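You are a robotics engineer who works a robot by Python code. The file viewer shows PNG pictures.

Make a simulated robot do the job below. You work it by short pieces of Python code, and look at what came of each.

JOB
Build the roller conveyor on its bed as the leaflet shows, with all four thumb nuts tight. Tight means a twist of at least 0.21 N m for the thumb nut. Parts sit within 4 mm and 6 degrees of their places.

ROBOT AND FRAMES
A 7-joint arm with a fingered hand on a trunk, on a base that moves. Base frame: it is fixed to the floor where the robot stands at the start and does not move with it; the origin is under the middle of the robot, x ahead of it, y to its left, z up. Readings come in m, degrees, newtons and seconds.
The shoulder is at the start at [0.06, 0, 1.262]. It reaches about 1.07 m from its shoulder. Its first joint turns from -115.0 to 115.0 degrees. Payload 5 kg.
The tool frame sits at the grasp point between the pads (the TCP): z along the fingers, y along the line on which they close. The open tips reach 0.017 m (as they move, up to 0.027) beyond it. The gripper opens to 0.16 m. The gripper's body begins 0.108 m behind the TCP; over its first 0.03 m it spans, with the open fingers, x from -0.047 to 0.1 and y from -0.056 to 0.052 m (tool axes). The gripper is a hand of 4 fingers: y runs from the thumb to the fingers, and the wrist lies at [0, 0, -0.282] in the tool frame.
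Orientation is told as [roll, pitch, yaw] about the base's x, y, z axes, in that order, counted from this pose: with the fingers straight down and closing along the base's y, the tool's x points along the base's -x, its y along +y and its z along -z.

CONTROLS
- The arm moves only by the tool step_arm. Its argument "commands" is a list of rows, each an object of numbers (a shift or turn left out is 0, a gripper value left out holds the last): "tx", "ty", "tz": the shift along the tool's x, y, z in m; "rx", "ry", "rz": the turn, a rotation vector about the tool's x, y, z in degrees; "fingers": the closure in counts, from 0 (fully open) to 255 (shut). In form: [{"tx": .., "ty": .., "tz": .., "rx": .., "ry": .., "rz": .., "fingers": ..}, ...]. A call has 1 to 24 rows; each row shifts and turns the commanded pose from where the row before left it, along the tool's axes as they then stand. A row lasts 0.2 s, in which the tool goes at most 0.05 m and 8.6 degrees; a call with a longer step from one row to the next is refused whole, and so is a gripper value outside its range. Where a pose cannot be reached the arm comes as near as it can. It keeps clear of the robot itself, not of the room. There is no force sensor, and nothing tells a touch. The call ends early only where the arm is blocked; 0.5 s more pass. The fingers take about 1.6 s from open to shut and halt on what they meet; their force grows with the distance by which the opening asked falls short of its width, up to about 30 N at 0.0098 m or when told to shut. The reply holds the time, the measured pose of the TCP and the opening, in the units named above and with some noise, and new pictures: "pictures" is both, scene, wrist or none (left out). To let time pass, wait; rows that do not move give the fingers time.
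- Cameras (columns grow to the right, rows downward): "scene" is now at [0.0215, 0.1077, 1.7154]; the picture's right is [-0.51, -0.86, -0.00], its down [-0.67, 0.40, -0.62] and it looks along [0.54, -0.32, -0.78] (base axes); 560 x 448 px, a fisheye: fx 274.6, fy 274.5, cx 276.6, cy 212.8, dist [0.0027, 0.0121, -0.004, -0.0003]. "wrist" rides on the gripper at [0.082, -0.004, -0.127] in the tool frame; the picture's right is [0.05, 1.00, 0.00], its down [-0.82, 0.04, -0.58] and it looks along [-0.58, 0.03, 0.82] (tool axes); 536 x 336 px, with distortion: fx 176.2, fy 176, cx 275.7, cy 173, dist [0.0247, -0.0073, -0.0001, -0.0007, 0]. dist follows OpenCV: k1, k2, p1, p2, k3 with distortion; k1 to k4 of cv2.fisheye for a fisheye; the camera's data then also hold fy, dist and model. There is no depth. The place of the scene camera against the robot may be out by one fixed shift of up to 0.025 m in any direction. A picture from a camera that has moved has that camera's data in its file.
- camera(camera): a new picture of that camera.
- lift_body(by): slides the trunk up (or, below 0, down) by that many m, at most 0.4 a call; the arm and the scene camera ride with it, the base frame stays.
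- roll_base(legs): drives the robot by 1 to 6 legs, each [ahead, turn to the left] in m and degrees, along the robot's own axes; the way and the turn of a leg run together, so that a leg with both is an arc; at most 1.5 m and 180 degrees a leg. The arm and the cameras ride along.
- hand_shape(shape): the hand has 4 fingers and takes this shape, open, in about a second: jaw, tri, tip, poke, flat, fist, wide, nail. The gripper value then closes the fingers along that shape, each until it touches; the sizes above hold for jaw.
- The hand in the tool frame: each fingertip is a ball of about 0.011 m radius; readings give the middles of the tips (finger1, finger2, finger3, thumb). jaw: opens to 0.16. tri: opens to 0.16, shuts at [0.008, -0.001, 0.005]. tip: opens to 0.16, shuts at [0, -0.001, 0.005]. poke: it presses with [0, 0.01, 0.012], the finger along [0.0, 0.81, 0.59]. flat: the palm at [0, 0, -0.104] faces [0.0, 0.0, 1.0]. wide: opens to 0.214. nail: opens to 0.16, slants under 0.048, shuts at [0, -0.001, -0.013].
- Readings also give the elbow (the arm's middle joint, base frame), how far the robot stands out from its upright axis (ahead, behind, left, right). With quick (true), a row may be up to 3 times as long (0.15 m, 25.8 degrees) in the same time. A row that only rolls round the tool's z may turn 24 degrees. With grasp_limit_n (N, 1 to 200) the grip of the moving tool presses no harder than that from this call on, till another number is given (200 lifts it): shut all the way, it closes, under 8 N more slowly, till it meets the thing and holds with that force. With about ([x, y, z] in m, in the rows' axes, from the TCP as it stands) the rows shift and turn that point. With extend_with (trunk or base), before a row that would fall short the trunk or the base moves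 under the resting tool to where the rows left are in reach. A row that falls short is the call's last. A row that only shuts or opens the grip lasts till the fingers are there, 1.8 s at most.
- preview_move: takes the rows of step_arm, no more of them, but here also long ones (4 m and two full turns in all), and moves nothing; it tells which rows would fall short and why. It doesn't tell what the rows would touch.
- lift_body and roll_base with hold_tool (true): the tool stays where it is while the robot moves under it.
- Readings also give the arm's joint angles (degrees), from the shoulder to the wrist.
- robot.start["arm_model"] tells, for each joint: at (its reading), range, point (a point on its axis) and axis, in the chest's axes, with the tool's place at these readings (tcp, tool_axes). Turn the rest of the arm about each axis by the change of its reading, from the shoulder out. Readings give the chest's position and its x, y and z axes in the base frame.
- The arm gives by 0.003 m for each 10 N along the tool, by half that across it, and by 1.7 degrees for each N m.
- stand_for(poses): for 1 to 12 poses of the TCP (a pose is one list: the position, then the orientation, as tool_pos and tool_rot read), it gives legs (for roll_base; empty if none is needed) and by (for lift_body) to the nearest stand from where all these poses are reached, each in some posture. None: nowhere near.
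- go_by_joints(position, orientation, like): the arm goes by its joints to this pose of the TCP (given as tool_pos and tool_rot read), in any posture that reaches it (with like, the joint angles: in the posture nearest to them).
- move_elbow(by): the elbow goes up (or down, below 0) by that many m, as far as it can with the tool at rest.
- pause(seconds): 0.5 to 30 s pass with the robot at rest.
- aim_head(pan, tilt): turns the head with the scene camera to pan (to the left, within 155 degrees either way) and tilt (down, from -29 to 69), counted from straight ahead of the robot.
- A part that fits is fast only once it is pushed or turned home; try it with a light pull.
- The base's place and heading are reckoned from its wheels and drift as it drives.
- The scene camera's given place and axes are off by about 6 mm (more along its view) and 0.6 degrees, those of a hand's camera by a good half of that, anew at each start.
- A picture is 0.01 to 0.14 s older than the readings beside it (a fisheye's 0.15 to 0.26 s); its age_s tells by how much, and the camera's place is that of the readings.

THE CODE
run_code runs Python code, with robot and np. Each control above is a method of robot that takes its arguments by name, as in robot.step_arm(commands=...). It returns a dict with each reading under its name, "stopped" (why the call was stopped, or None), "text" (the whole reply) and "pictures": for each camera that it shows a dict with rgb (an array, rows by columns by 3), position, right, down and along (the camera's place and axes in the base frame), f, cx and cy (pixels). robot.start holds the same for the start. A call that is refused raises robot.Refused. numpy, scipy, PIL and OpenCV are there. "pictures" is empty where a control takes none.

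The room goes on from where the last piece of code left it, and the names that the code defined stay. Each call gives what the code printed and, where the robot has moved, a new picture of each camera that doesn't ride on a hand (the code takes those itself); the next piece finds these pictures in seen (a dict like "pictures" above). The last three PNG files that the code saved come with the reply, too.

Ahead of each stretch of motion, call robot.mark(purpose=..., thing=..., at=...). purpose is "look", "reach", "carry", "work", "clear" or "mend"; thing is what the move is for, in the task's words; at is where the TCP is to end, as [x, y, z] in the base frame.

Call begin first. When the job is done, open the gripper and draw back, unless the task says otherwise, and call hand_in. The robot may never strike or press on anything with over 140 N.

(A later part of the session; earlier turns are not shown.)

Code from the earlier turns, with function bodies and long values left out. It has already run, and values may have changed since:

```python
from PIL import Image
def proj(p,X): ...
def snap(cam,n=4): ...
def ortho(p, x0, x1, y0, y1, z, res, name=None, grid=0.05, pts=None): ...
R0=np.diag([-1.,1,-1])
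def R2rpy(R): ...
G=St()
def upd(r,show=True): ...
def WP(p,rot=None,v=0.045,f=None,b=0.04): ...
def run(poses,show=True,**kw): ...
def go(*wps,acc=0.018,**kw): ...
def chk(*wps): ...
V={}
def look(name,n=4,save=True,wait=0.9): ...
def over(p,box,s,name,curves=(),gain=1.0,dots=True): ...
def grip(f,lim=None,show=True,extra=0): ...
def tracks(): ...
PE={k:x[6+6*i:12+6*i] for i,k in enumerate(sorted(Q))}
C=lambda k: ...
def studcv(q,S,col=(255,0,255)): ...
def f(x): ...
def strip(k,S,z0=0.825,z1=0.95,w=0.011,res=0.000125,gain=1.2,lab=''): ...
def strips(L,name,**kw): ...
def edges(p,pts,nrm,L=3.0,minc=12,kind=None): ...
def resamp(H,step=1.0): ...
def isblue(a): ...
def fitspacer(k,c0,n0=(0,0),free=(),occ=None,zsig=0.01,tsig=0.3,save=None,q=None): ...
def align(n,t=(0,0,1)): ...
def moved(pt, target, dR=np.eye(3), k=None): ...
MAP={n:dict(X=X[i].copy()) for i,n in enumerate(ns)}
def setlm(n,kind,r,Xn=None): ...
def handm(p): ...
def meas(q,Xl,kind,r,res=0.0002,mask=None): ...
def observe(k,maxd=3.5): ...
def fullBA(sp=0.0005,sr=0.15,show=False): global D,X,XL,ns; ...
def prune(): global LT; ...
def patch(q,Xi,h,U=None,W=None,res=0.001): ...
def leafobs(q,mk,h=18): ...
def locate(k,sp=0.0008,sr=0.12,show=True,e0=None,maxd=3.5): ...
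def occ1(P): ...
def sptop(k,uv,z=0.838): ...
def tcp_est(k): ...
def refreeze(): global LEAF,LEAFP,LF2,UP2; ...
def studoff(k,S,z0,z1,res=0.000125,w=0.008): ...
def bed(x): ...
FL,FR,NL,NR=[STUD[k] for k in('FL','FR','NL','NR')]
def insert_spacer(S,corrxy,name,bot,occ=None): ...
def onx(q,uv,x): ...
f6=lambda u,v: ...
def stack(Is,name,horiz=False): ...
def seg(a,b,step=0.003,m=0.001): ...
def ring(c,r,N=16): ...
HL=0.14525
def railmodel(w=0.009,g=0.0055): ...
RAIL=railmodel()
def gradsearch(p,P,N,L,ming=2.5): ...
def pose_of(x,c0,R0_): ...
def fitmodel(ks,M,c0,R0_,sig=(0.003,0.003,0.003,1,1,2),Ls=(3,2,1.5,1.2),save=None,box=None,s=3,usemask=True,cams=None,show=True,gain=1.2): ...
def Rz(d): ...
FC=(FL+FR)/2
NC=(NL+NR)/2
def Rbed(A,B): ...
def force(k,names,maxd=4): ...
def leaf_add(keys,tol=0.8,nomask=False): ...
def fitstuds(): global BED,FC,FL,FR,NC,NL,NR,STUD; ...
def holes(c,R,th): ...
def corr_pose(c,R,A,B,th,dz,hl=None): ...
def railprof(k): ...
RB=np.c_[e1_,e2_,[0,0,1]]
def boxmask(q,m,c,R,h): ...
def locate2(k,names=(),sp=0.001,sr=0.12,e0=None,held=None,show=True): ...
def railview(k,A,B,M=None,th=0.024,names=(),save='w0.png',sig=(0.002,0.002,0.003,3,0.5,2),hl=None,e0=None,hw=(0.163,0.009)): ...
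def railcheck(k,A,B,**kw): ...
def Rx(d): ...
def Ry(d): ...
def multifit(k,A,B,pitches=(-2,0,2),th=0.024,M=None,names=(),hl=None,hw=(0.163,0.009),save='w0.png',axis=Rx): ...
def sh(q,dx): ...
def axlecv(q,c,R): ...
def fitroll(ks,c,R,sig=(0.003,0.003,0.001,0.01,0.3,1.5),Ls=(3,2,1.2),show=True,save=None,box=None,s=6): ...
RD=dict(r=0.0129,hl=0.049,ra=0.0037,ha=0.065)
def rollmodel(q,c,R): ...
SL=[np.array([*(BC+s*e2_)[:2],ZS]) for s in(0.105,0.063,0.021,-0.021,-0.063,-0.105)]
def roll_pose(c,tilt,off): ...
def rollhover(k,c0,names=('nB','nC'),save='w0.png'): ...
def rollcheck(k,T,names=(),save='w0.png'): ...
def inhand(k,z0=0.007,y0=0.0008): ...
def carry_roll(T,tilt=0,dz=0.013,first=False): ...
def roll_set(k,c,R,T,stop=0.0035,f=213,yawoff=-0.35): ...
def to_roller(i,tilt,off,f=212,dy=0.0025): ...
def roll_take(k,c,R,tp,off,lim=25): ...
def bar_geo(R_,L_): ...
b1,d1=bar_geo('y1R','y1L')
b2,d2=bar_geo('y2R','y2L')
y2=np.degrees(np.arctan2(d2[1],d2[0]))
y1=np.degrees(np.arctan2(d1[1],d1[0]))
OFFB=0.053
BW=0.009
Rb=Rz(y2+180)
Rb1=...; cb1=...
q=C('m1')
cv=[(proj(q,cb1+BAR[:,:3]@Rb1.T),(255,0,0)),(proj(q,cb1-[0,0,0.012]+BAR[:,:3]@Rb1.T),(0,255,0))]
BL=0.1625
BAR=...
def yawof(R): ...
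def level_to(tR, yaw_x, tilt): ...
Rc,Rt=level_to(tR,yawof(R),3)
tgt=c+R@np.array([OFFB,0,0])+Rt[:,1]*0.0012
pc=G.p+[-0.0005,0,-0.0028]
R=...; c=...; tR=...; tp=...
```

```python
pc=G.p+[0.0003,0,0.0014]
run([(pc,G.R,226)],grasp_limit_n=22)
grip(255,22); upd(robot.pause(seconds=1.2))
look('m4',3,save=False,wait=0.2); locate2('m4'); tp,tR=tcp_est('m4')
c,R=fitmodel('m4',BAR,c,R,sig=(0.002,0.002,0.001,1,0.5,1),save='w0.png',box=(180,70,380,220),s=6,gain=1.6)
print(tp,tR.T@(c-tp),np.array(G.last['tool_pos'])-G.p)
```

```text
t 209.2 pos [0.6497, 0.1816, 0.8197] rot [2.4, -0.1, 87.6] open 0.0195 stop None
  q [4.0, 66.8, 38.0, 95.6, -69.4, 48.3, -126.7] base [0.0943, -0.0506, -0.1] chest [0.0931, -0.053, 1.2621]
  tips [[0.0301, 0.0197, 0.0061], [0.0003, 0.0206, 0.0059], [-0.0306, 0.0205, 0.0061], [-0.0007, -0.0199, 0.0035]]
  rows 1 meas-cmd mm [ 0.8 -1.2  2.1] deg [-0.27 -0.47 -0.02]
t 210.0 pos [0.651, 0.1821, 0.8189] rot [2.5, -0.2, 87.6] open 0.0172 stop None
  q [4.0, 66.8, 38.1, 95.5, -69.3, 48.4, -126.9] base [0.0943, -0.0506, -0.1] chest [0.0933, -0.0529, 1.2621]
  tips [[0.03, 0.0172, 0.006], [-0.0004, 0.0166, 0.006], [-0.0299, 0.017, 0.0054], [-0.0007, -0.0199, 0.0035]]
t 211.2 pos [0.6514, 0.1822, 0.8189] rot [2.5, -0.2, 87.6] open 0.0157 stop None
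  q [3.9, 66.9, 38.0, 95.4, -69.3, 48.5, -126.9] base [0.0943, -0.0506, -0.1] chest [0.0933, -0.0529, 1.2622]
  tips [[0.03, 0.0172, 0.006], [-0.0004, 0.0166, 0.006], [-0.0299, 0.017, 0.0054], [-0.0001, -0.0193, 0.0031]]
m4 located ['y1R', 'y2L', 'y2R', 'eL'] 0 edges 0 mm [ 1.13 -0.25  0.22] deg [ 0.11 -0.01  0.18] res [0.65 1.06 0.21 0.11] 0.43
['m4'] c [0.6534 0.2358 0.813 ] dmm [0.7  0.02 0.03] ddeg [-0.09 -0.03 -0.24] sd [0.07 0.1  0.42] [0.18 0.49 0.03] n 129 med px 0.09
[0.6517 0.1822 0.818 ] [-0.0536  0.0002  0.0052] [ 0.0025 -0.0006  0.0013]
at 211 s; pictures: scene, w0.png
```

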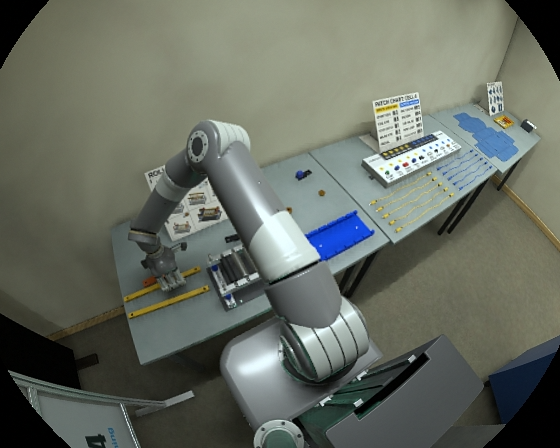

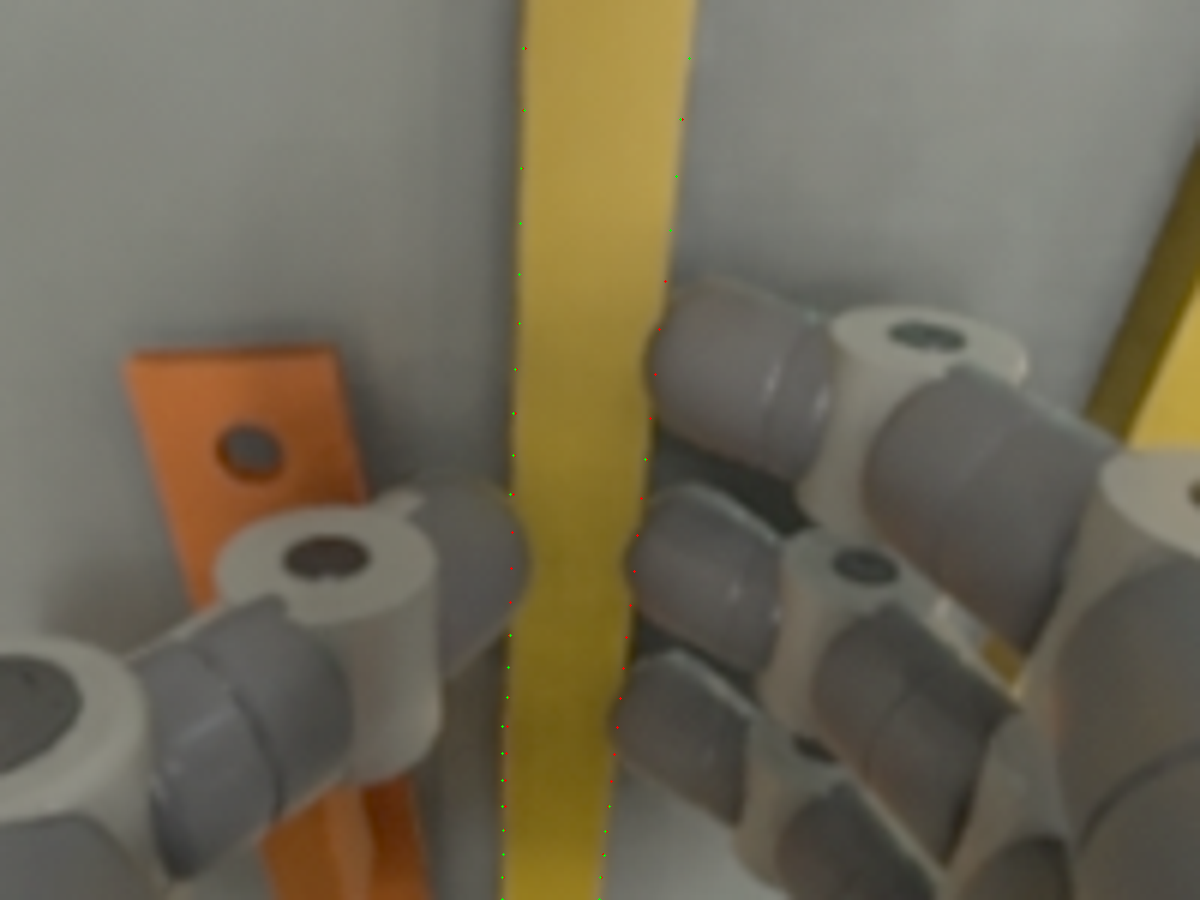

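```python
IN=(tR.T@(c-tp),tR.T@R)
for n in ('y2R','y2L'): MAP[n]['on']=False
pl=np.r_[FC[:2],0.915]-OFFB*RB[:,1]
robot.mark(purpose='carry',thing='yellow bar',at=pl.tolist())
go(WP(G.p+[0.001,0,0.02],v=0.007))
look('m5',3,save=False,wait=0.2); locate2('m5'); tp,tR=tcp_est('m5')
c,R=fitmodel('m5',BAR,tp+tR@IN[0],tR@IN[1],sig=(0.002,0.002,0.002,2,2,1),save='w0.png',box=(180,0,440,290),s=4)
print(tp,tR.T@(c-tp),holes(c,R,0),G.last['opening'])
```

```text
t 212.1 pos [0.6483, 0.1818, 0.8358] rot [2.9, 0.0, 87.7] open 0.0153 stop None
  q [4.6, 65.1, 39.1, 96.3, -68.2, 50.0, -128.3] base [0.0943, -0.0506, -0.1] chest [0.0934, -0.0528, 1.2622]
  tips [[0.03, 0.0172, 0.006], [-0.0004, 0.0166, 0.006], [-0.0299, 0.017, 0.0054], [-0.0001, -0.0193, 0.0031]]
  rows 3 meas-cmd mm [-1.6 -1.  -1.8] deg [-0.35  0.03  0.08]
m5 located ['y1R', 'eR', 'eL'] 0 edges 0 mm [0.56 0.11 0.28] deg [-0.08  0.01  0.06] res [0.03 0.2  0.35] 0.2
['m5'] c [0.6522 0.2366 0.8303] dmm [-0.   -0.04  0.06] ddeg [ 0.09  0.05 -0.  ] sd [0.08 0.11 0.46] [0.22 1.6  0.04] n 129 med px 0.16
[0.6506 0.183  0.8354] [-0.0536  0.0002  0.0051] (array([0.6455, 0.0915, 0.8299]), array([0.6589, 0.3817, 0.8307])) 0.0153
at 212 s; pictures: scene, w0.png
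```

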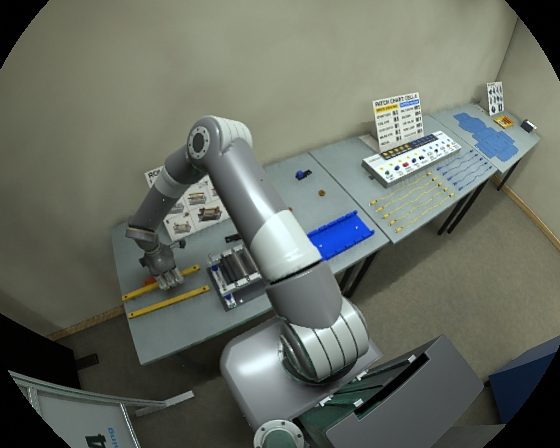

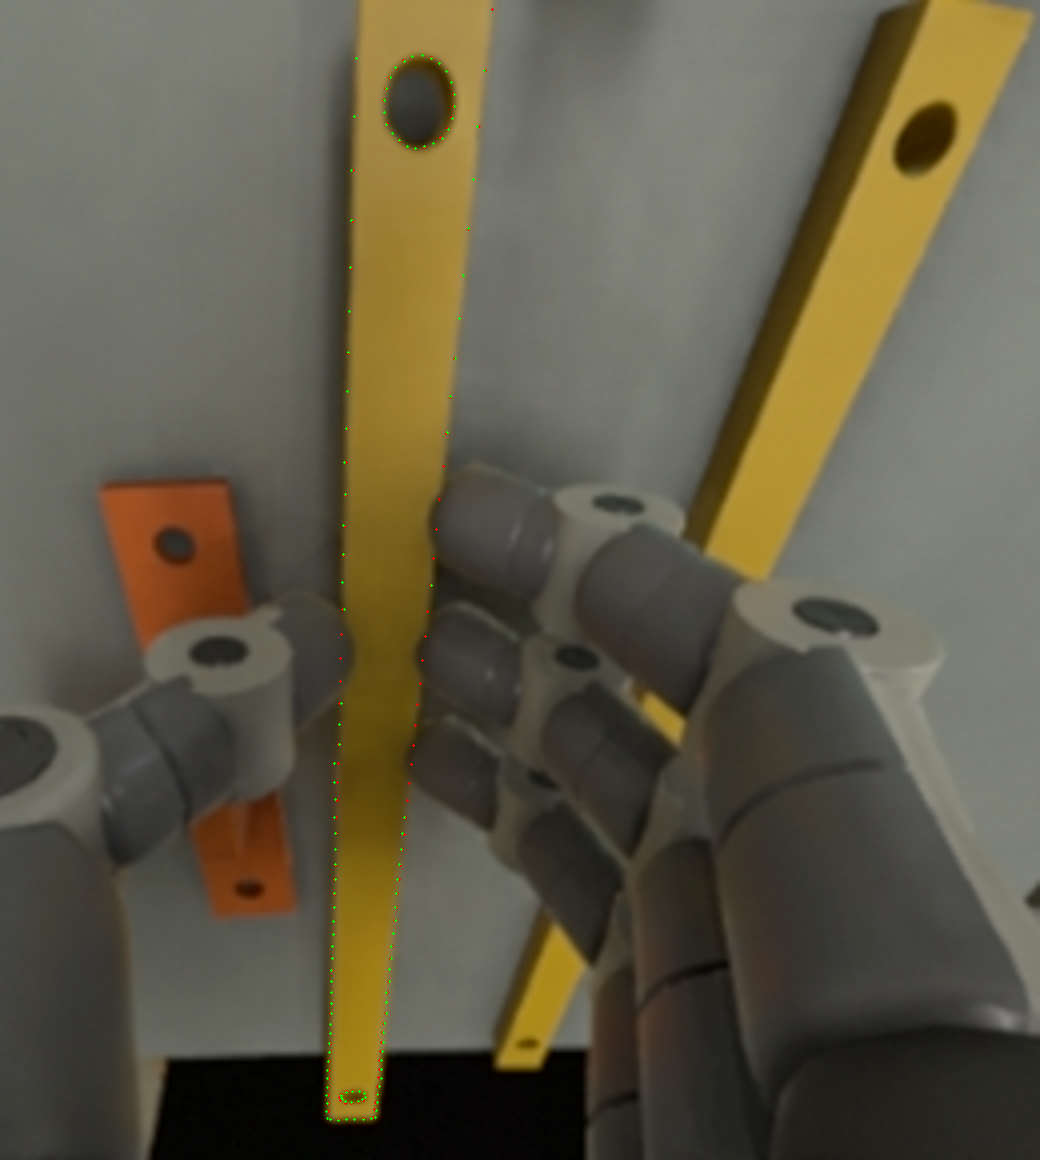

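```python
IN=(tR.T@(c-tp),tR.T@R)
TH=0.012
def carry_long(A,B,th,dz,hl=None,zt=0.995,pre=()):
    c=G.p+G.R@IN[0]; R=G.R@IN[1]
    p2,R2=corr_pose(c,R,A,B,th,dz,hl)
    W=list(pre)+[WP([G.p[0],G.p[1]+0.003,zt],b=0.03),WP([p2[0],p2[1],zt],R2,b=0.02),WP(p2+[0,0,0.008],v=0.02,b=0.004),WP(p2,v=0.008)]
    chk(*W); go(*W,acc=0.014)
def longcheck(k,A,B,M,th,hl,hw=0.009,L=None,names=(),save='w0.png',box=(170,0,420,300),s=4,new=True):
    if new: look(k,4,save=False,wait=0.3)
    PE[k]=np.zeros(6); tp,tR=tcp_est(k); L=L or hl+0.018
    locate2(k,names,held=(tp+tR@IN[0]-[0,0,th/2],tR@IN[1],np.array([L,hw,th/2]))); tp,tR=tcp_est(k)
    c,R=fitmodel(k,M,tp+tR@IN[0],tR@IN[1],sig=(0.001,0.001,0.001,1,1,1),Ls=(2,1.5,1.2))
    a,b=c+R@np.array([hl,0,-th]),c+R@np.array([-hl,0,-th])
    print('true-cmd',np.round((tp-G.p)*1e3,1),'A',np.round((a-A)*1e3,1),'B',np.round((b-B)*1e3,1),'in tool',np.round(tR.T@(c-tp),4))
    q=C(k); cv=[(proj(q,c+M[:,:3]@R.T),(255,0,0))]
    for S in (A,B): cv+=[(proj(q,ring(S,0.0036)[:,:3]),(0,255,0)),(proj(q,ring(np.r_[S[:2],0.8975],0.005)[:,:3]),(0,128,255))]
    if save: over(V[k],box,s,save,cv,gain=1.3)
    return c,R,tp,tR
carry_long(FR,FL,TH,0.009)
c,R,tp,tR=longcheck('m6',FR,FL,BAR,TH,HL)
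```

```text
16 rows: every row is in reach
fingertips at the last pose, as now bent (base frame): [[0.576, -0.203, 0.956], [0.577, -0.173, 0.957], [0.578, -0.143, 0.957], [0.613, -0.174, 0.958]]
t 215.7 pos [0.595, -0.1721, 0.962] rot [2.9, -0.3, 88.2] open 0.0154 stop None
  q [53.0, 43.3, 45.7, 117.6, -60.1, 50.0, -167.9] base [0.0943, -0.0506, -0.1] chest [0.0935, -0.0533, 1.2626]
  tips [[0.03, 0.0172, 0.006], [-0.0004, 0.0166, 0.006], [-0.0299, 0.017, 0.0054], [-0.0001, -0.0193, 0.0031]]
  rows 16 meas-cmd mm [ 0.7 -0.1  0.1] deg [-0.05  0.02  0.25]
m6 located ['sFR', 'sFL', 'eR', 'eL'] 34 edges 35 mm [-0.11 -1.21 -0.26] deg [-0.12  0.1   0.03] res [0.49 0.15 0.09 0.03] 0.19
['m6'] c [ 0.5959 -0.1176  0.9559] dmm [-0.18  0.08 -0.46] ddeg [-0.34 -0.09  0.27] sd [0.08 0.11 0.44] [0.19 0.96 0.04] n 123 med px 0.18
true-cmd [ 0.6  0.7 -0.7] A [1.4 0.5 7.7] B [-1.   0.8  7.6] in tool [-0.0537  0.0004  0.0056]
at 216 s; pictures: scene, w0.png
```

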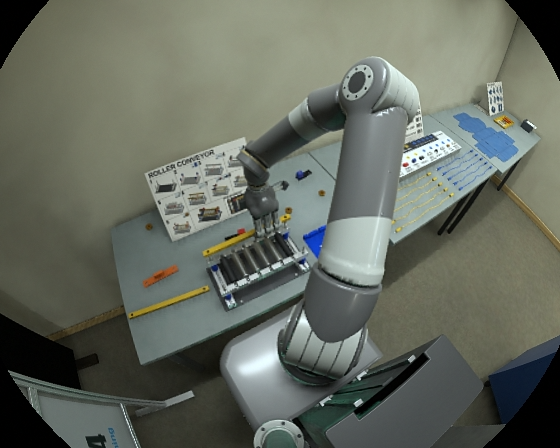

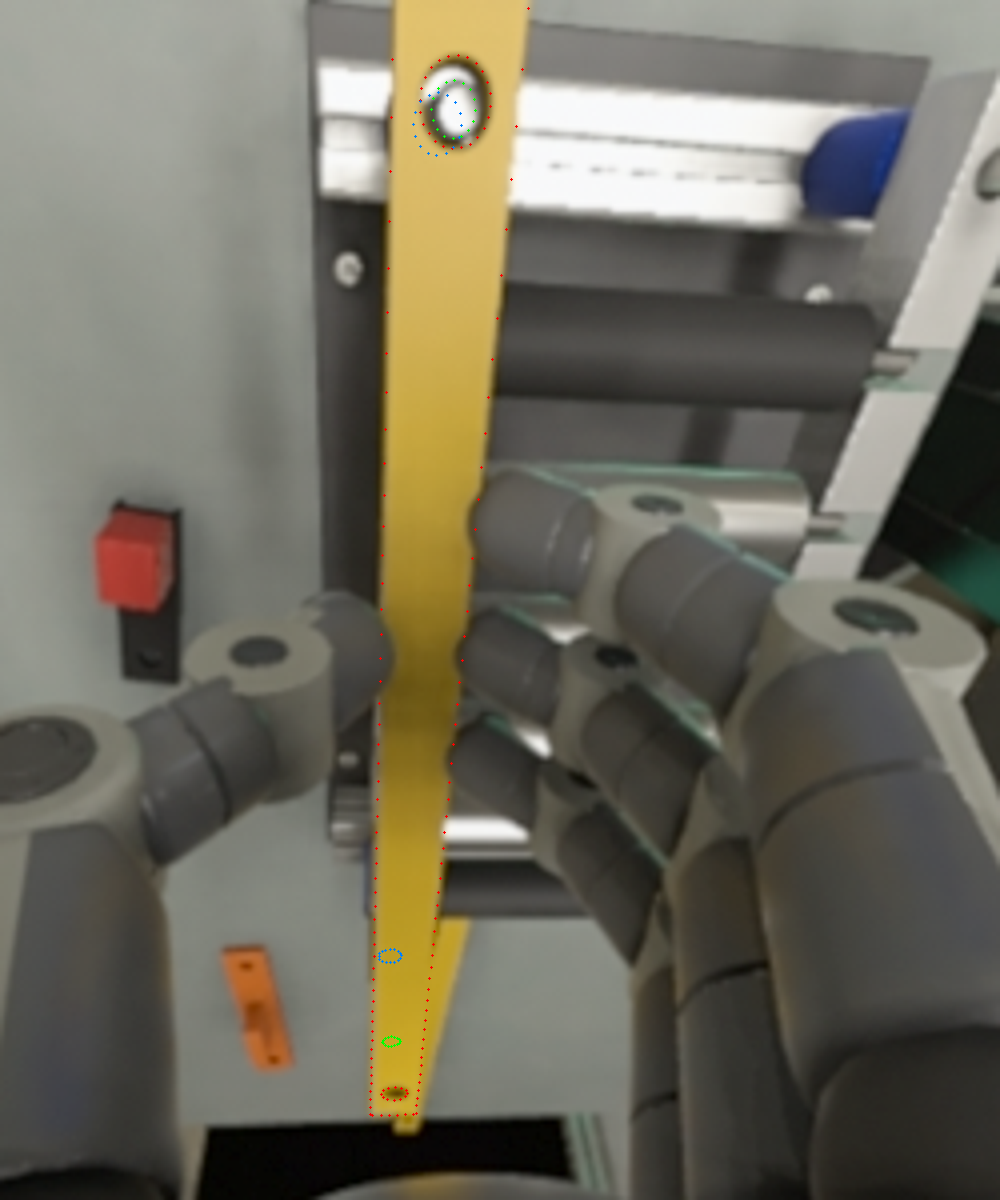

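```python
p2,R2=corr_pose(c,R,FR,FL,TH,0.002)
go(WP(p2,R2,v=0.004))
c,R,tp,tR=longcheck('m7',FR,FL,BAR,TH,HL,box=(255,0,315,50),s=16)
```

```text
t 216.3 pos [0.5945, -0.1737, 0.9562] rot [2.9, -0.2, 87.7] open 0.0154 stop None
  q [53.3, 44.1, 46.0, 117.8, -61.5, 49.9, -166.4] base [0.0943, -0.0506, -0.1] chest [0.0931, -0.0533, 1.2625]
  tips [[0.03, 0.0172, 0.006], [-0.0004, 0.0166, 0.006], [-0.0299, 0.017, 0.0054], [-0.0001, -0.0193, 0.0031]]
  rows 2 meas-cmd mm [ 0.9 -1.1 -0.1] deg [-0.15  0.03  0.23]
m7 located ['sFR', 'sFL', 'eR'] 33 edges 32 mm [-0.54  0.13  0.76] deg [-0.08  0.01 -0.01] res [0.27 0.31 0.06] 0.17
['m7'] c [ 0.5952 -0.1186  0.9509] dmm [-0.08  0.15 -0.13] ddeg [-0.63  0.01  0.31] sd [0.08 0.1  0.47] [0.2  0.94 0.04] n 128 med px 0.17
true-cmd [ 0.1  0.3 -0.3] A [-0.2 -0.5  3.6] B [-0.8 -0.3  1.8] in tool [-0.0537  0.0003  0.0052]
at 216 s; pictures: scene, w0.png
```

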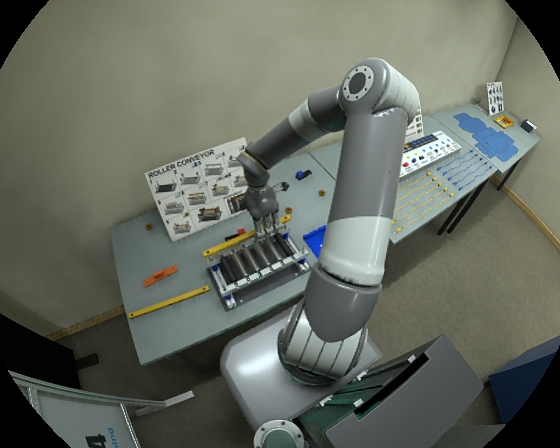

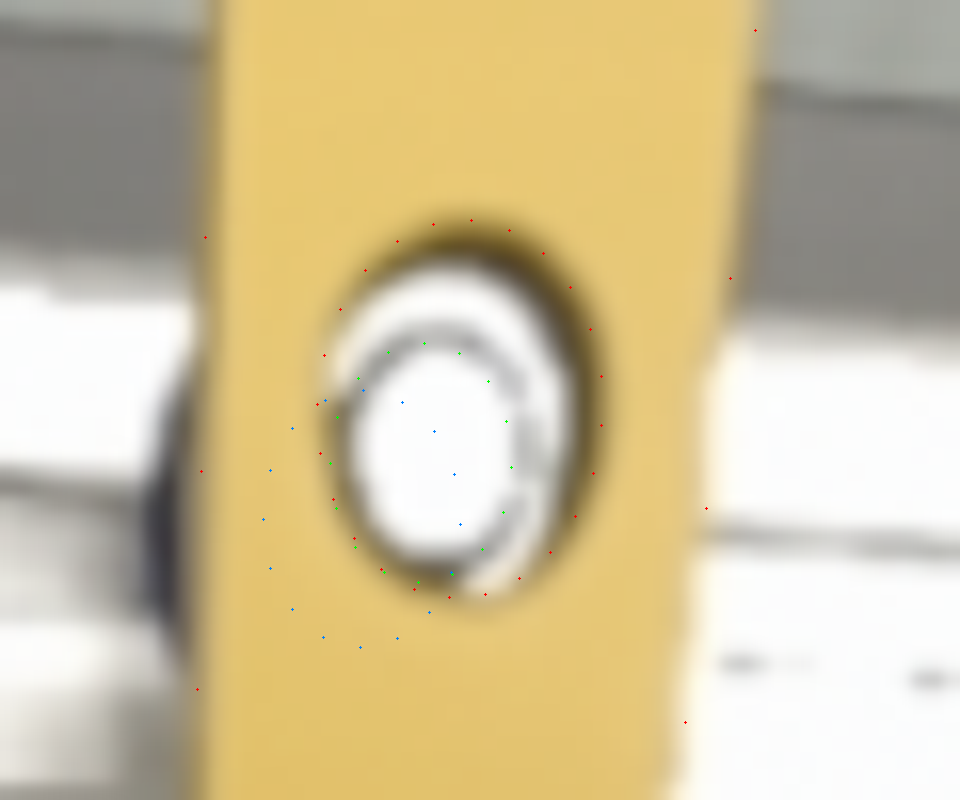

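```python
IN=(tR.T@(c-tp),tR.T@R)
go(WP(G.p+[0.0002,0.0002,-0.008],v=0.004))
c,R,tp,tR=longcheck('m8',FR,FL,BAR,TH,HL)
```

```text
t 217.1 pos [0.595, -0.1718, 0.9478] rot [2.9, -0.2, 87.6] open 0.0154 stop None
  q [52.6, 45.0, 45.1, 117.6, -62.1, 49.1, -165.3] base [0.0943, -0.0506, -0.1] chest [0.0933, -0.0531, 1.2626]
  tips [[0.03, 0.0172, 0.006], [-0.0004, 0.0166, 0.006], [-0.0299, 0.017, 0.0054], [-0.0001, -0.0193, 0.0031]]
  rows 2 meas-cmd mm [ 1.2  0.6 -0.5] deg [-0.15  0.03  0.13]
m8 located ['sFR', 'sFL', 'eR', 'eL'] 32 edges 32 mm [-0.07 -0.34  0.48] deg [-0.09  0.01  0.08] res [0.22 0.19 0.06 0.12] 0.18
['m8'] c [ 0.5958 -0.1174  0.9427] dmm [ 0.06 -0.02  0.2 ] ddeg [-0.08 -0.04 -0.01] sd [0.09 0.11 0.48] [0.2  0.94 0.04] n 129 med px 0.18
true-cmd [ 0.3  1.3 -0.7] A [-0.1  0.7 -4.3] B [ 0.2  0.9 -6.6] in tool [-0.0537  0.0003  0.005 ]
at 217 s; pictures: scene, w0.png
```

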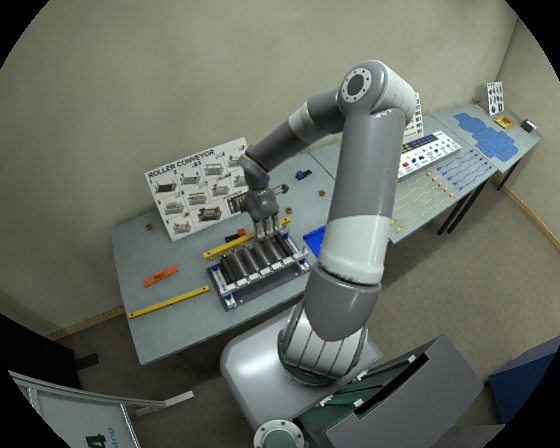

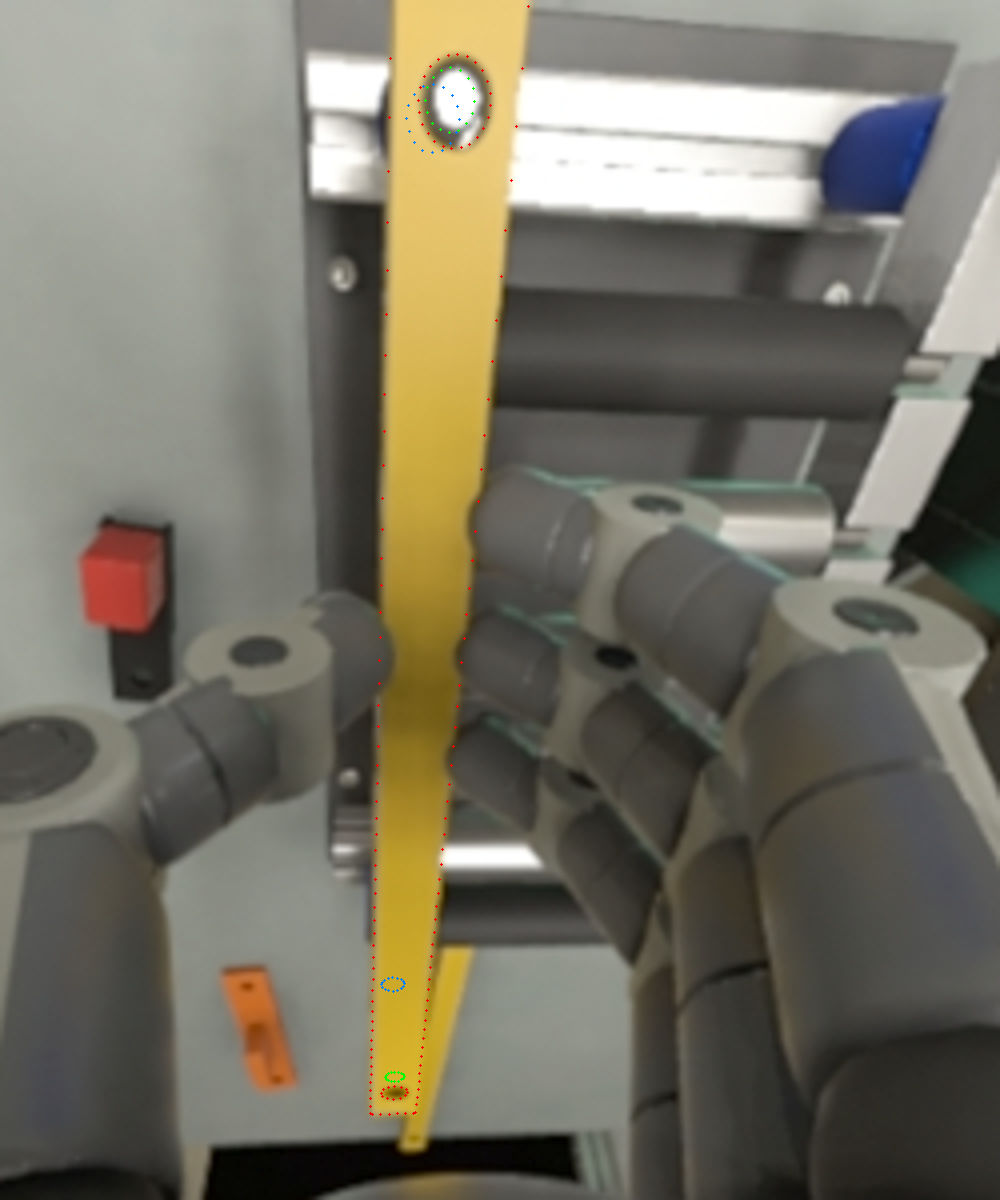

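```python
go(WP(G.p+[0,-0.0005,-0.0248],v=0.008))
grip(214)
look('m9',4,save=False,wait=0.4)
cs=np.r_[FC[:2],0.9095]; Rs=Rbed(FR,FL)
locate2('m9',held=(cs-[0,0,0.006],Rs,np.array([0.163,0.009,0.006])))
c,R=fitmodel('m9',BAR,cs,Rs,sig=(0.002,0.002,0.003,1,1,1),save='w0.png',box=(170,0,420,300),s=4); print(holes(c,R,0),FR,FL)
```

```text
t 218.3 pos [0.5946, -0.1744, 0.9234] rot [3.0, -0.2, 87.6] open 0.0154 stop None
  q [50.8, 47.6, 42.5, 117.0, -64.2, 46.7, -162.9] base [0.0943, -0.0506, -0.1] chest [0.093, -0.0531, 1.2626]
  tips [[0.03, 0.0172, 0.006], [-0.0004, 0.0166, 0.006], [-0.0299, 0.017, 0.0054], [-0.0001, -0.0193, 0.0031]]
  rows 4 meas-cmd mm [ 0.8 -1.5 -0.1] deg [-0.15  0.13  0.13]
t 219.5 pos [0.5948, -0.1743, 0.9235] rot [3.0, -0.2, 87.6] open 0.0254 stop None
  q [50.8, 47.6, 42.5, 117.0, -64.1, 46.6, -163.0] base [0.0943, -0.0506, -0.1] chest [0.0931, -0.0531, 1.2626]
  tips [[0.03, 0.0232, 0.0056], [0.0002, 0.0226, 0.007], [-0.0302, 0.0231, 0.0069], [-0.0003, -0.0249, 0.0036]]
m9 located ['sFR', 'sFL', 'sNR', 'eR'] 29 edges 41 mm [-1.27  0.95  0.8 ] deg [-0.11 -0.04 -0.13] res [0.22 0.23 0.54 0.21] 0.24
['m9'] c [ 0.5958 -0.1183  0.9148] dmm [ 0.12 -0.01  5.32] ddeg [-0.65  0.2  -0.07] sd [0.09 0.11 0.56] [0.23 0.94 0.04] n 134 med px 0.19
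(array([ 0.5895, -0.2634,  0.9165]), array([0.602 , 0.0268, 0.9132])) [ 0.5896 -0.2633  0.9362] [0.6017 0.0268 0.9362]
at 220 s; pictures: scene, w0.png
```

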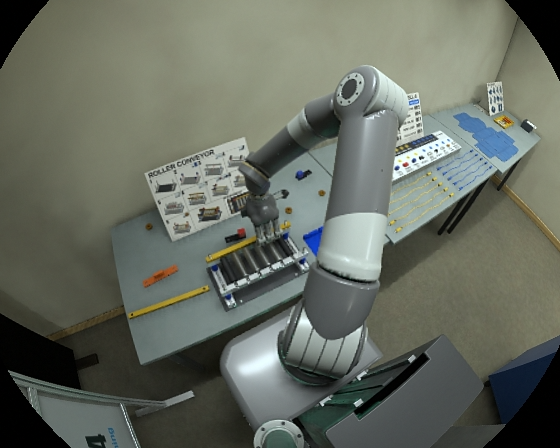

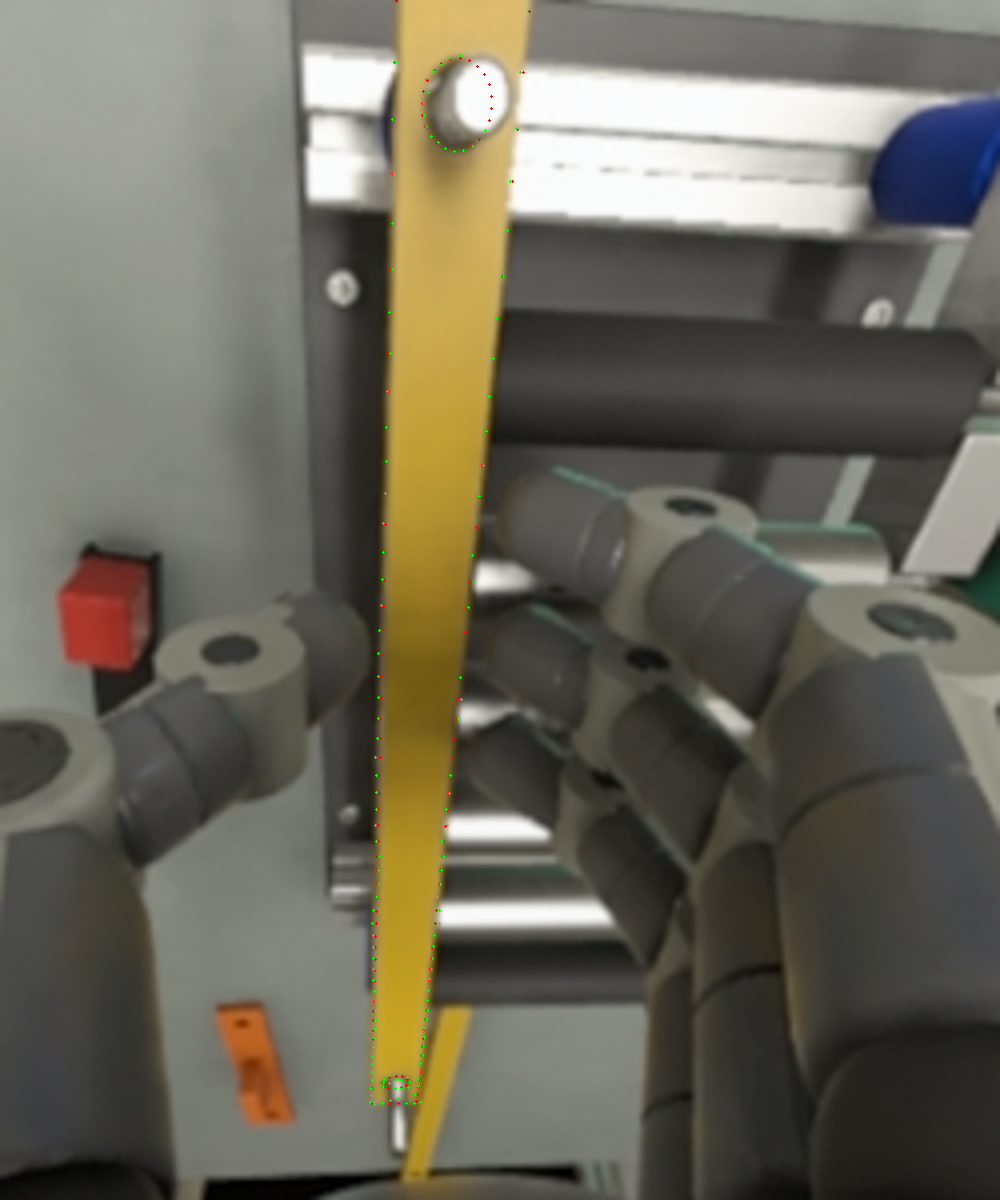

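```python
look('m10',6,save=False,wait=0.4)
locate2('m10',held=(cs,Rs,np.array([0.163,0.009,0.006])))
c,R=fitmodel('m10',BAR,cs+[0,0,0.004],Rs,sig=(0.002,0.002,0.003,1,1,1)); print(holes(c,R,0))
over(V['m10'],(230,0,536,200),4,'w0.png',[],gain=1.5)
s=snap('scene',6); over(s,(195,215,325,315),9,'w1.png',[],gain=1.2)
```

```text
m10 located ['sFR', 'sFL', 'sNR', 'eR'] 29 edges 41 mm [-1.27  0.96  0.8 ] deg [-0.11 -0.04 -0.13] res [0.21 0.23 0.53 0.2 ] 0.24
['m10'] c [ 0.5958 -0.1183  0.915 ] dmm [ 0.12 -0.    1.5 ] ddeg [-0.73  0.21 -0.08] sd [0.09 0.11 0.55] [0.23 0.94 0.04] n 134 med px 0.26
(array([ 0.5895, -0.2634,  0.9169]), array([0.602 , 0.0268, 0.9131]))
at 220 s; pictures: w0.png, w1.png
```

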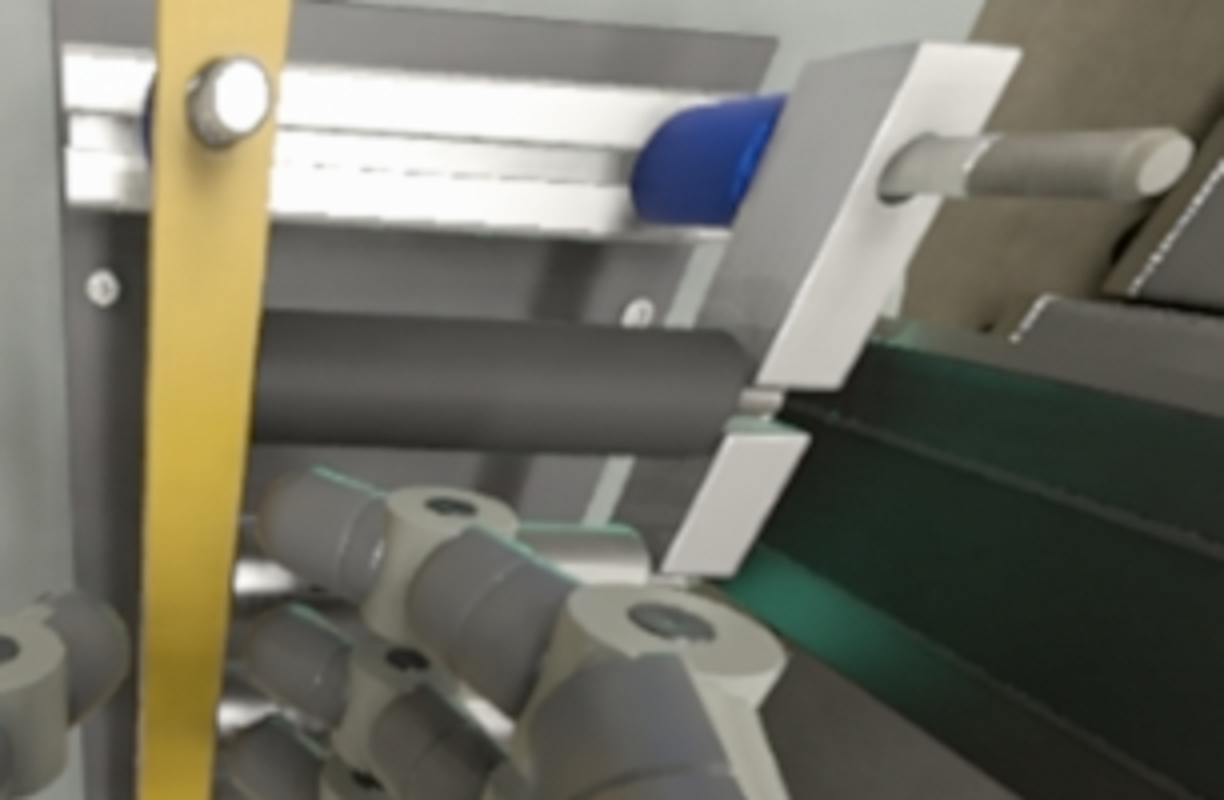

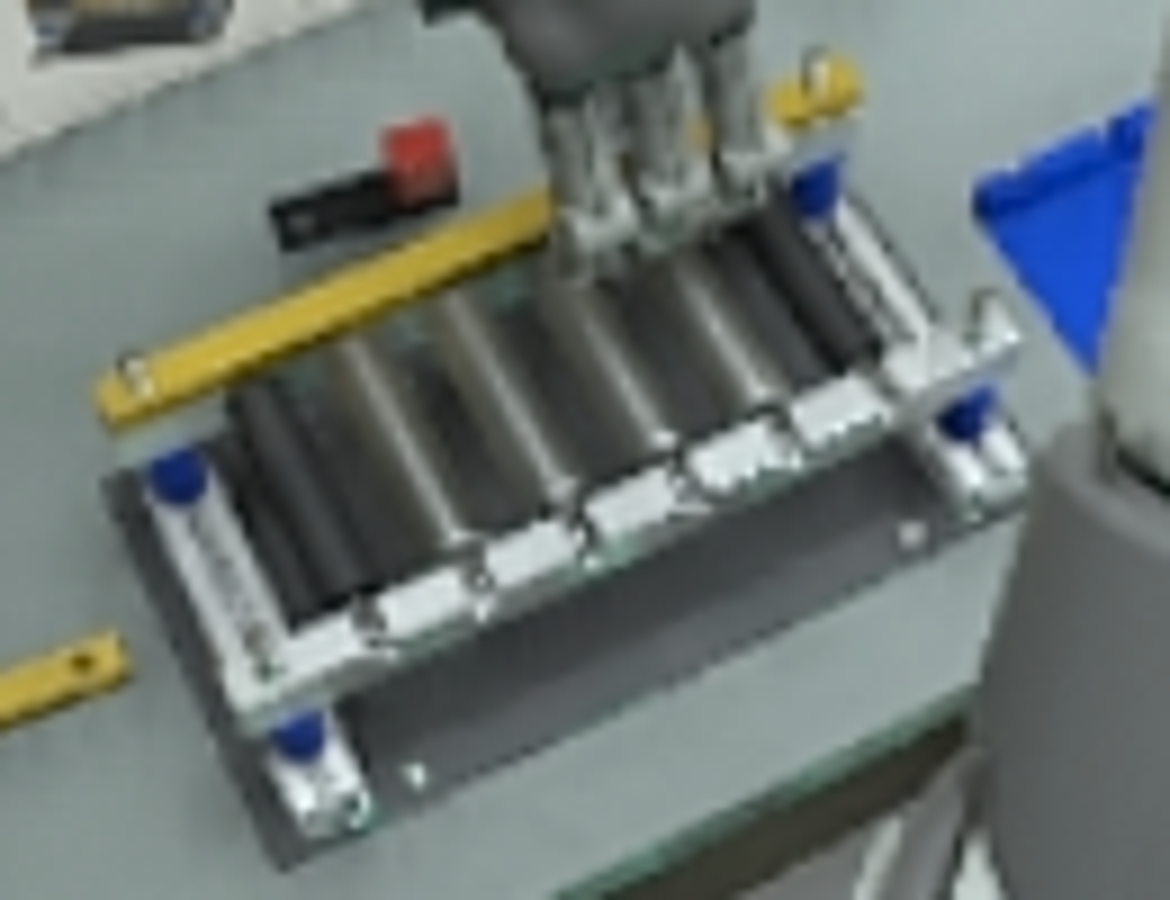

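```python
print(RD, RAIL[:,1].min(),RAIL[:,1].max())
def nearend(q,c,R):
    M=rollmodel(q,c,R); cam=R.T@(q['position']-c); ph=np.arctan2(cam[2],cam[1]); r,hl=RD['r'],RD['hl']
    t=ph+np.linspace(-1.1,1.1,15); E=np.c_[np.full(15,-hl),r*np.cos(t),r*np.sin(t),np.zeros(15),-np.sin(t),np.cos(t)]
    return np.r_[M[:-18][M[:-18,0]<0.03],E]
ims=[]
for k in ('m8','m10'):
    q=C(k); cv=[]
    for i in (4,5):
        M=nearend(q,SL[i],RB); cv.append((proj(q,SL[i]+M[:,:3]@RB.T),(255,0,0)))
    cv.append((proj(q,np.r_[NC[:2],0.8975]+RAIL[:,:3]@Rbed(FL,FR).T),(0,255,0)))
    ims.append(over(V[k],(350,60,460,160),7,None,cv,gain=1.6))
I=Image.new('RGB',(ims[0].width*2,ims[0].height)); I.paste(ims[0],(0,0)); I.paste(ims[1],(ims[0].width,0)); I.save('w0.png')
q=C('l6'); cv=[]
for i in range(6):
    M=rollmodel(q,SL[i],RB); cv.append((proj(q,SL[i]+M[:,:3]@RB.T),(255,0,0)))
    cv.append((proj(q,SL[i]+np.array([[-RD['hl'],RD['r']*np.cos(t),RD['r']*np.sin(t)] for t in np.linspace(0,2*np.pi,24)])@RB.T),(0,255,255)))
for Cc in(FC,NC): cv.append((proj(q,np.r_[Cc[:2],0.8975]+RAIL[:,:3]@Rbed(FL,FR).T),(0,255,0)))
over(V['l6'],(190,50,536,230),4,'w1.png',cv,gain=1.5)
```

```text
{'r': 0.0129, 'hl': 0.049, 'ra': 0.0037, 'ha': 0.065} -0.009 0.009
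at 220 s; pictures: w0.png, w1.png
```

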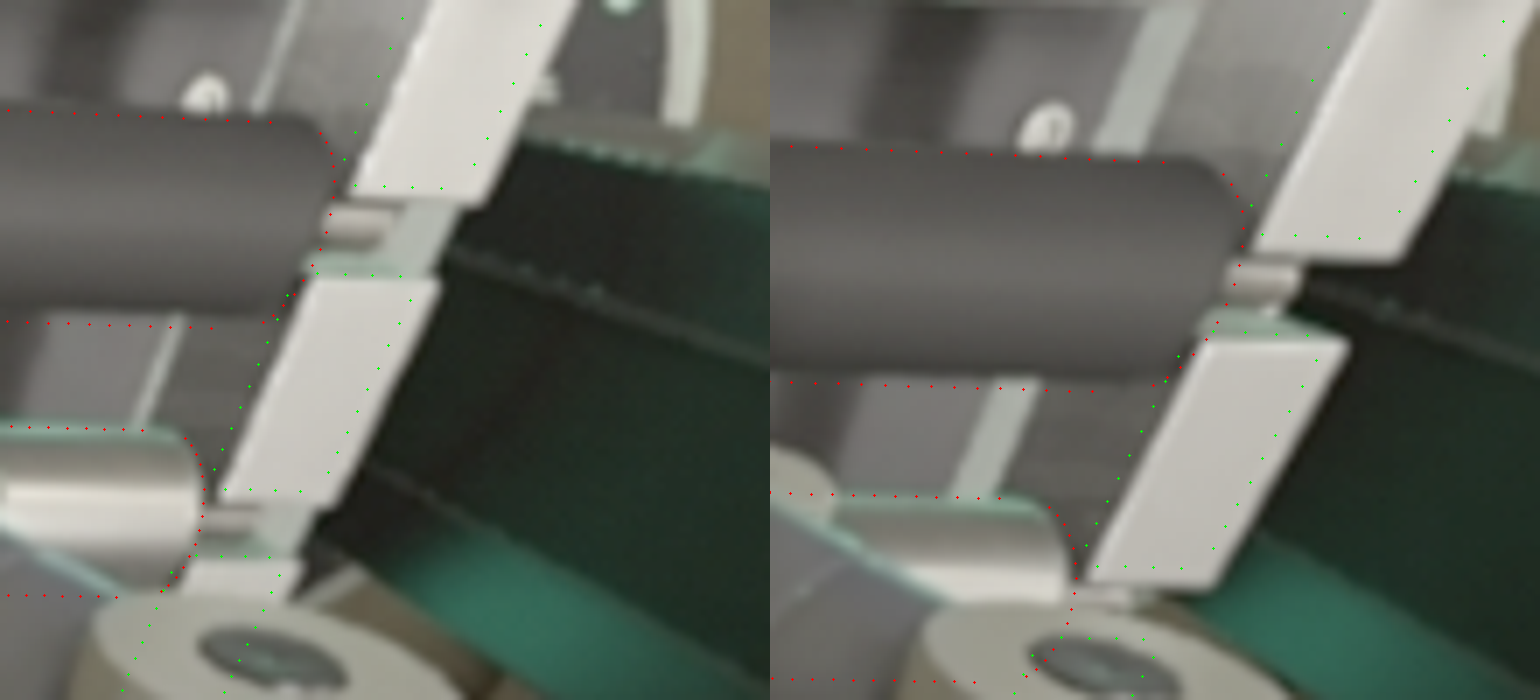

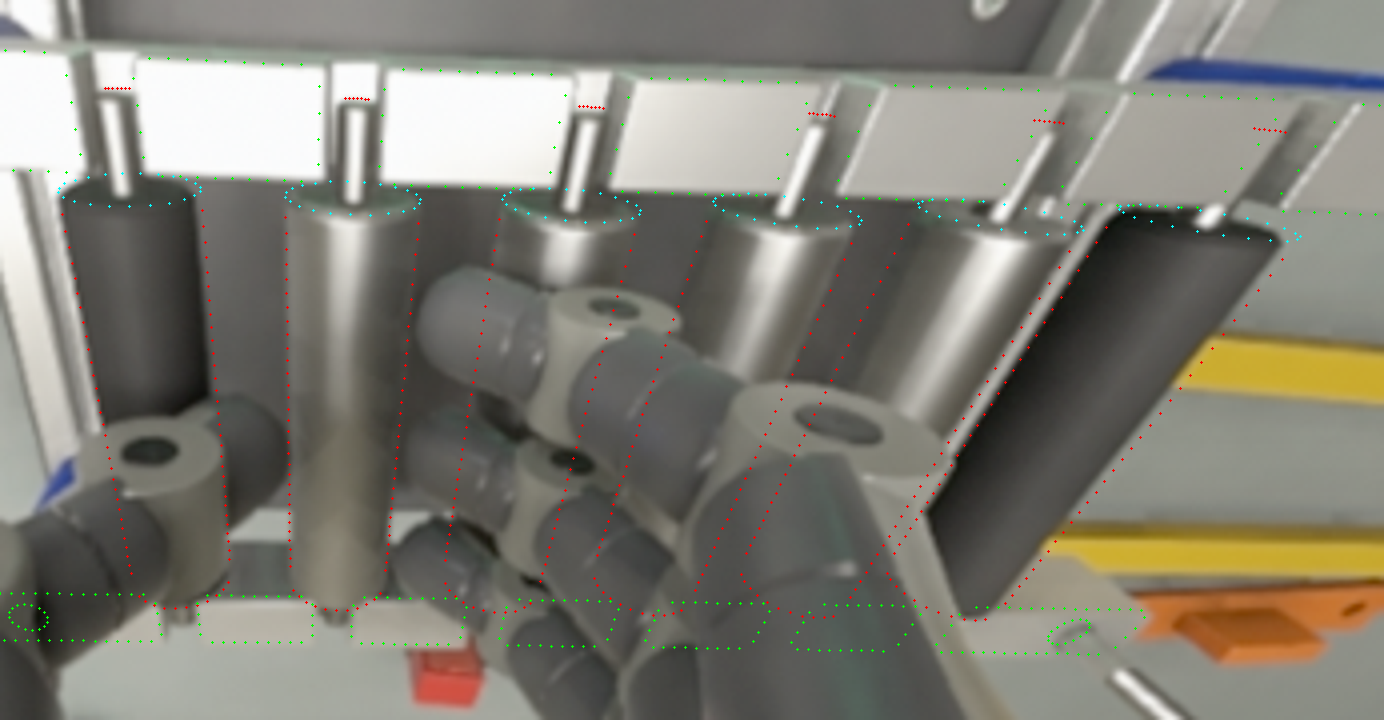

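```python
for z0 in (0.8995,0.9015):
    c_,R_=fitmodel(['m10','m8','m7','l6','l3','k4','j4'],RAIL,np.r_[NC[:2],z0],Rbed(FL,FR),sig=(0.002,0.002,0.004,0.5,0.3,0.5),Ls=(2.5,2,1.5,1.2),save='w0.png',box=(340,0,536,170),s=6)
q=C('m10')
cv=[(proj(q,np.array([[NR[0],NR[1],z] for z in np.arange(0.895,0.9401,0.005)])),(255,0,0)),(proj(q,ring(NR,0.0036)[:,:3]),(0,255,0))]
over(V['m10'],(436,10,536,70),12,'w1.png',cv)
```

```text
['m10', 'm8', 'm7', 'l6', 'l3', 'k4', 'j4'] c [ 0.4734 -0.1124  0.8992] dmm [-0.22  0.75 -0.29] ddeg [-0.31  0.98 -0.11] sd [0.03 0.04 0.06] [0.03 0.23 0.01] n 927 med px 0.37
['m10', 'm8', 'm7', 'l6', 'l3', 'k4', 'j4'] c [ 0.4734 -0.1124  0.8995] dmm [-0.26  0.73 -2.05] ddeg [-0.19  0.99 -0.09] sd [0.03 0.04 0.05] [0.03 0.23 0.01] n 922 med px 0.36
at 220 s; pictures: w0.png, w1.png
```

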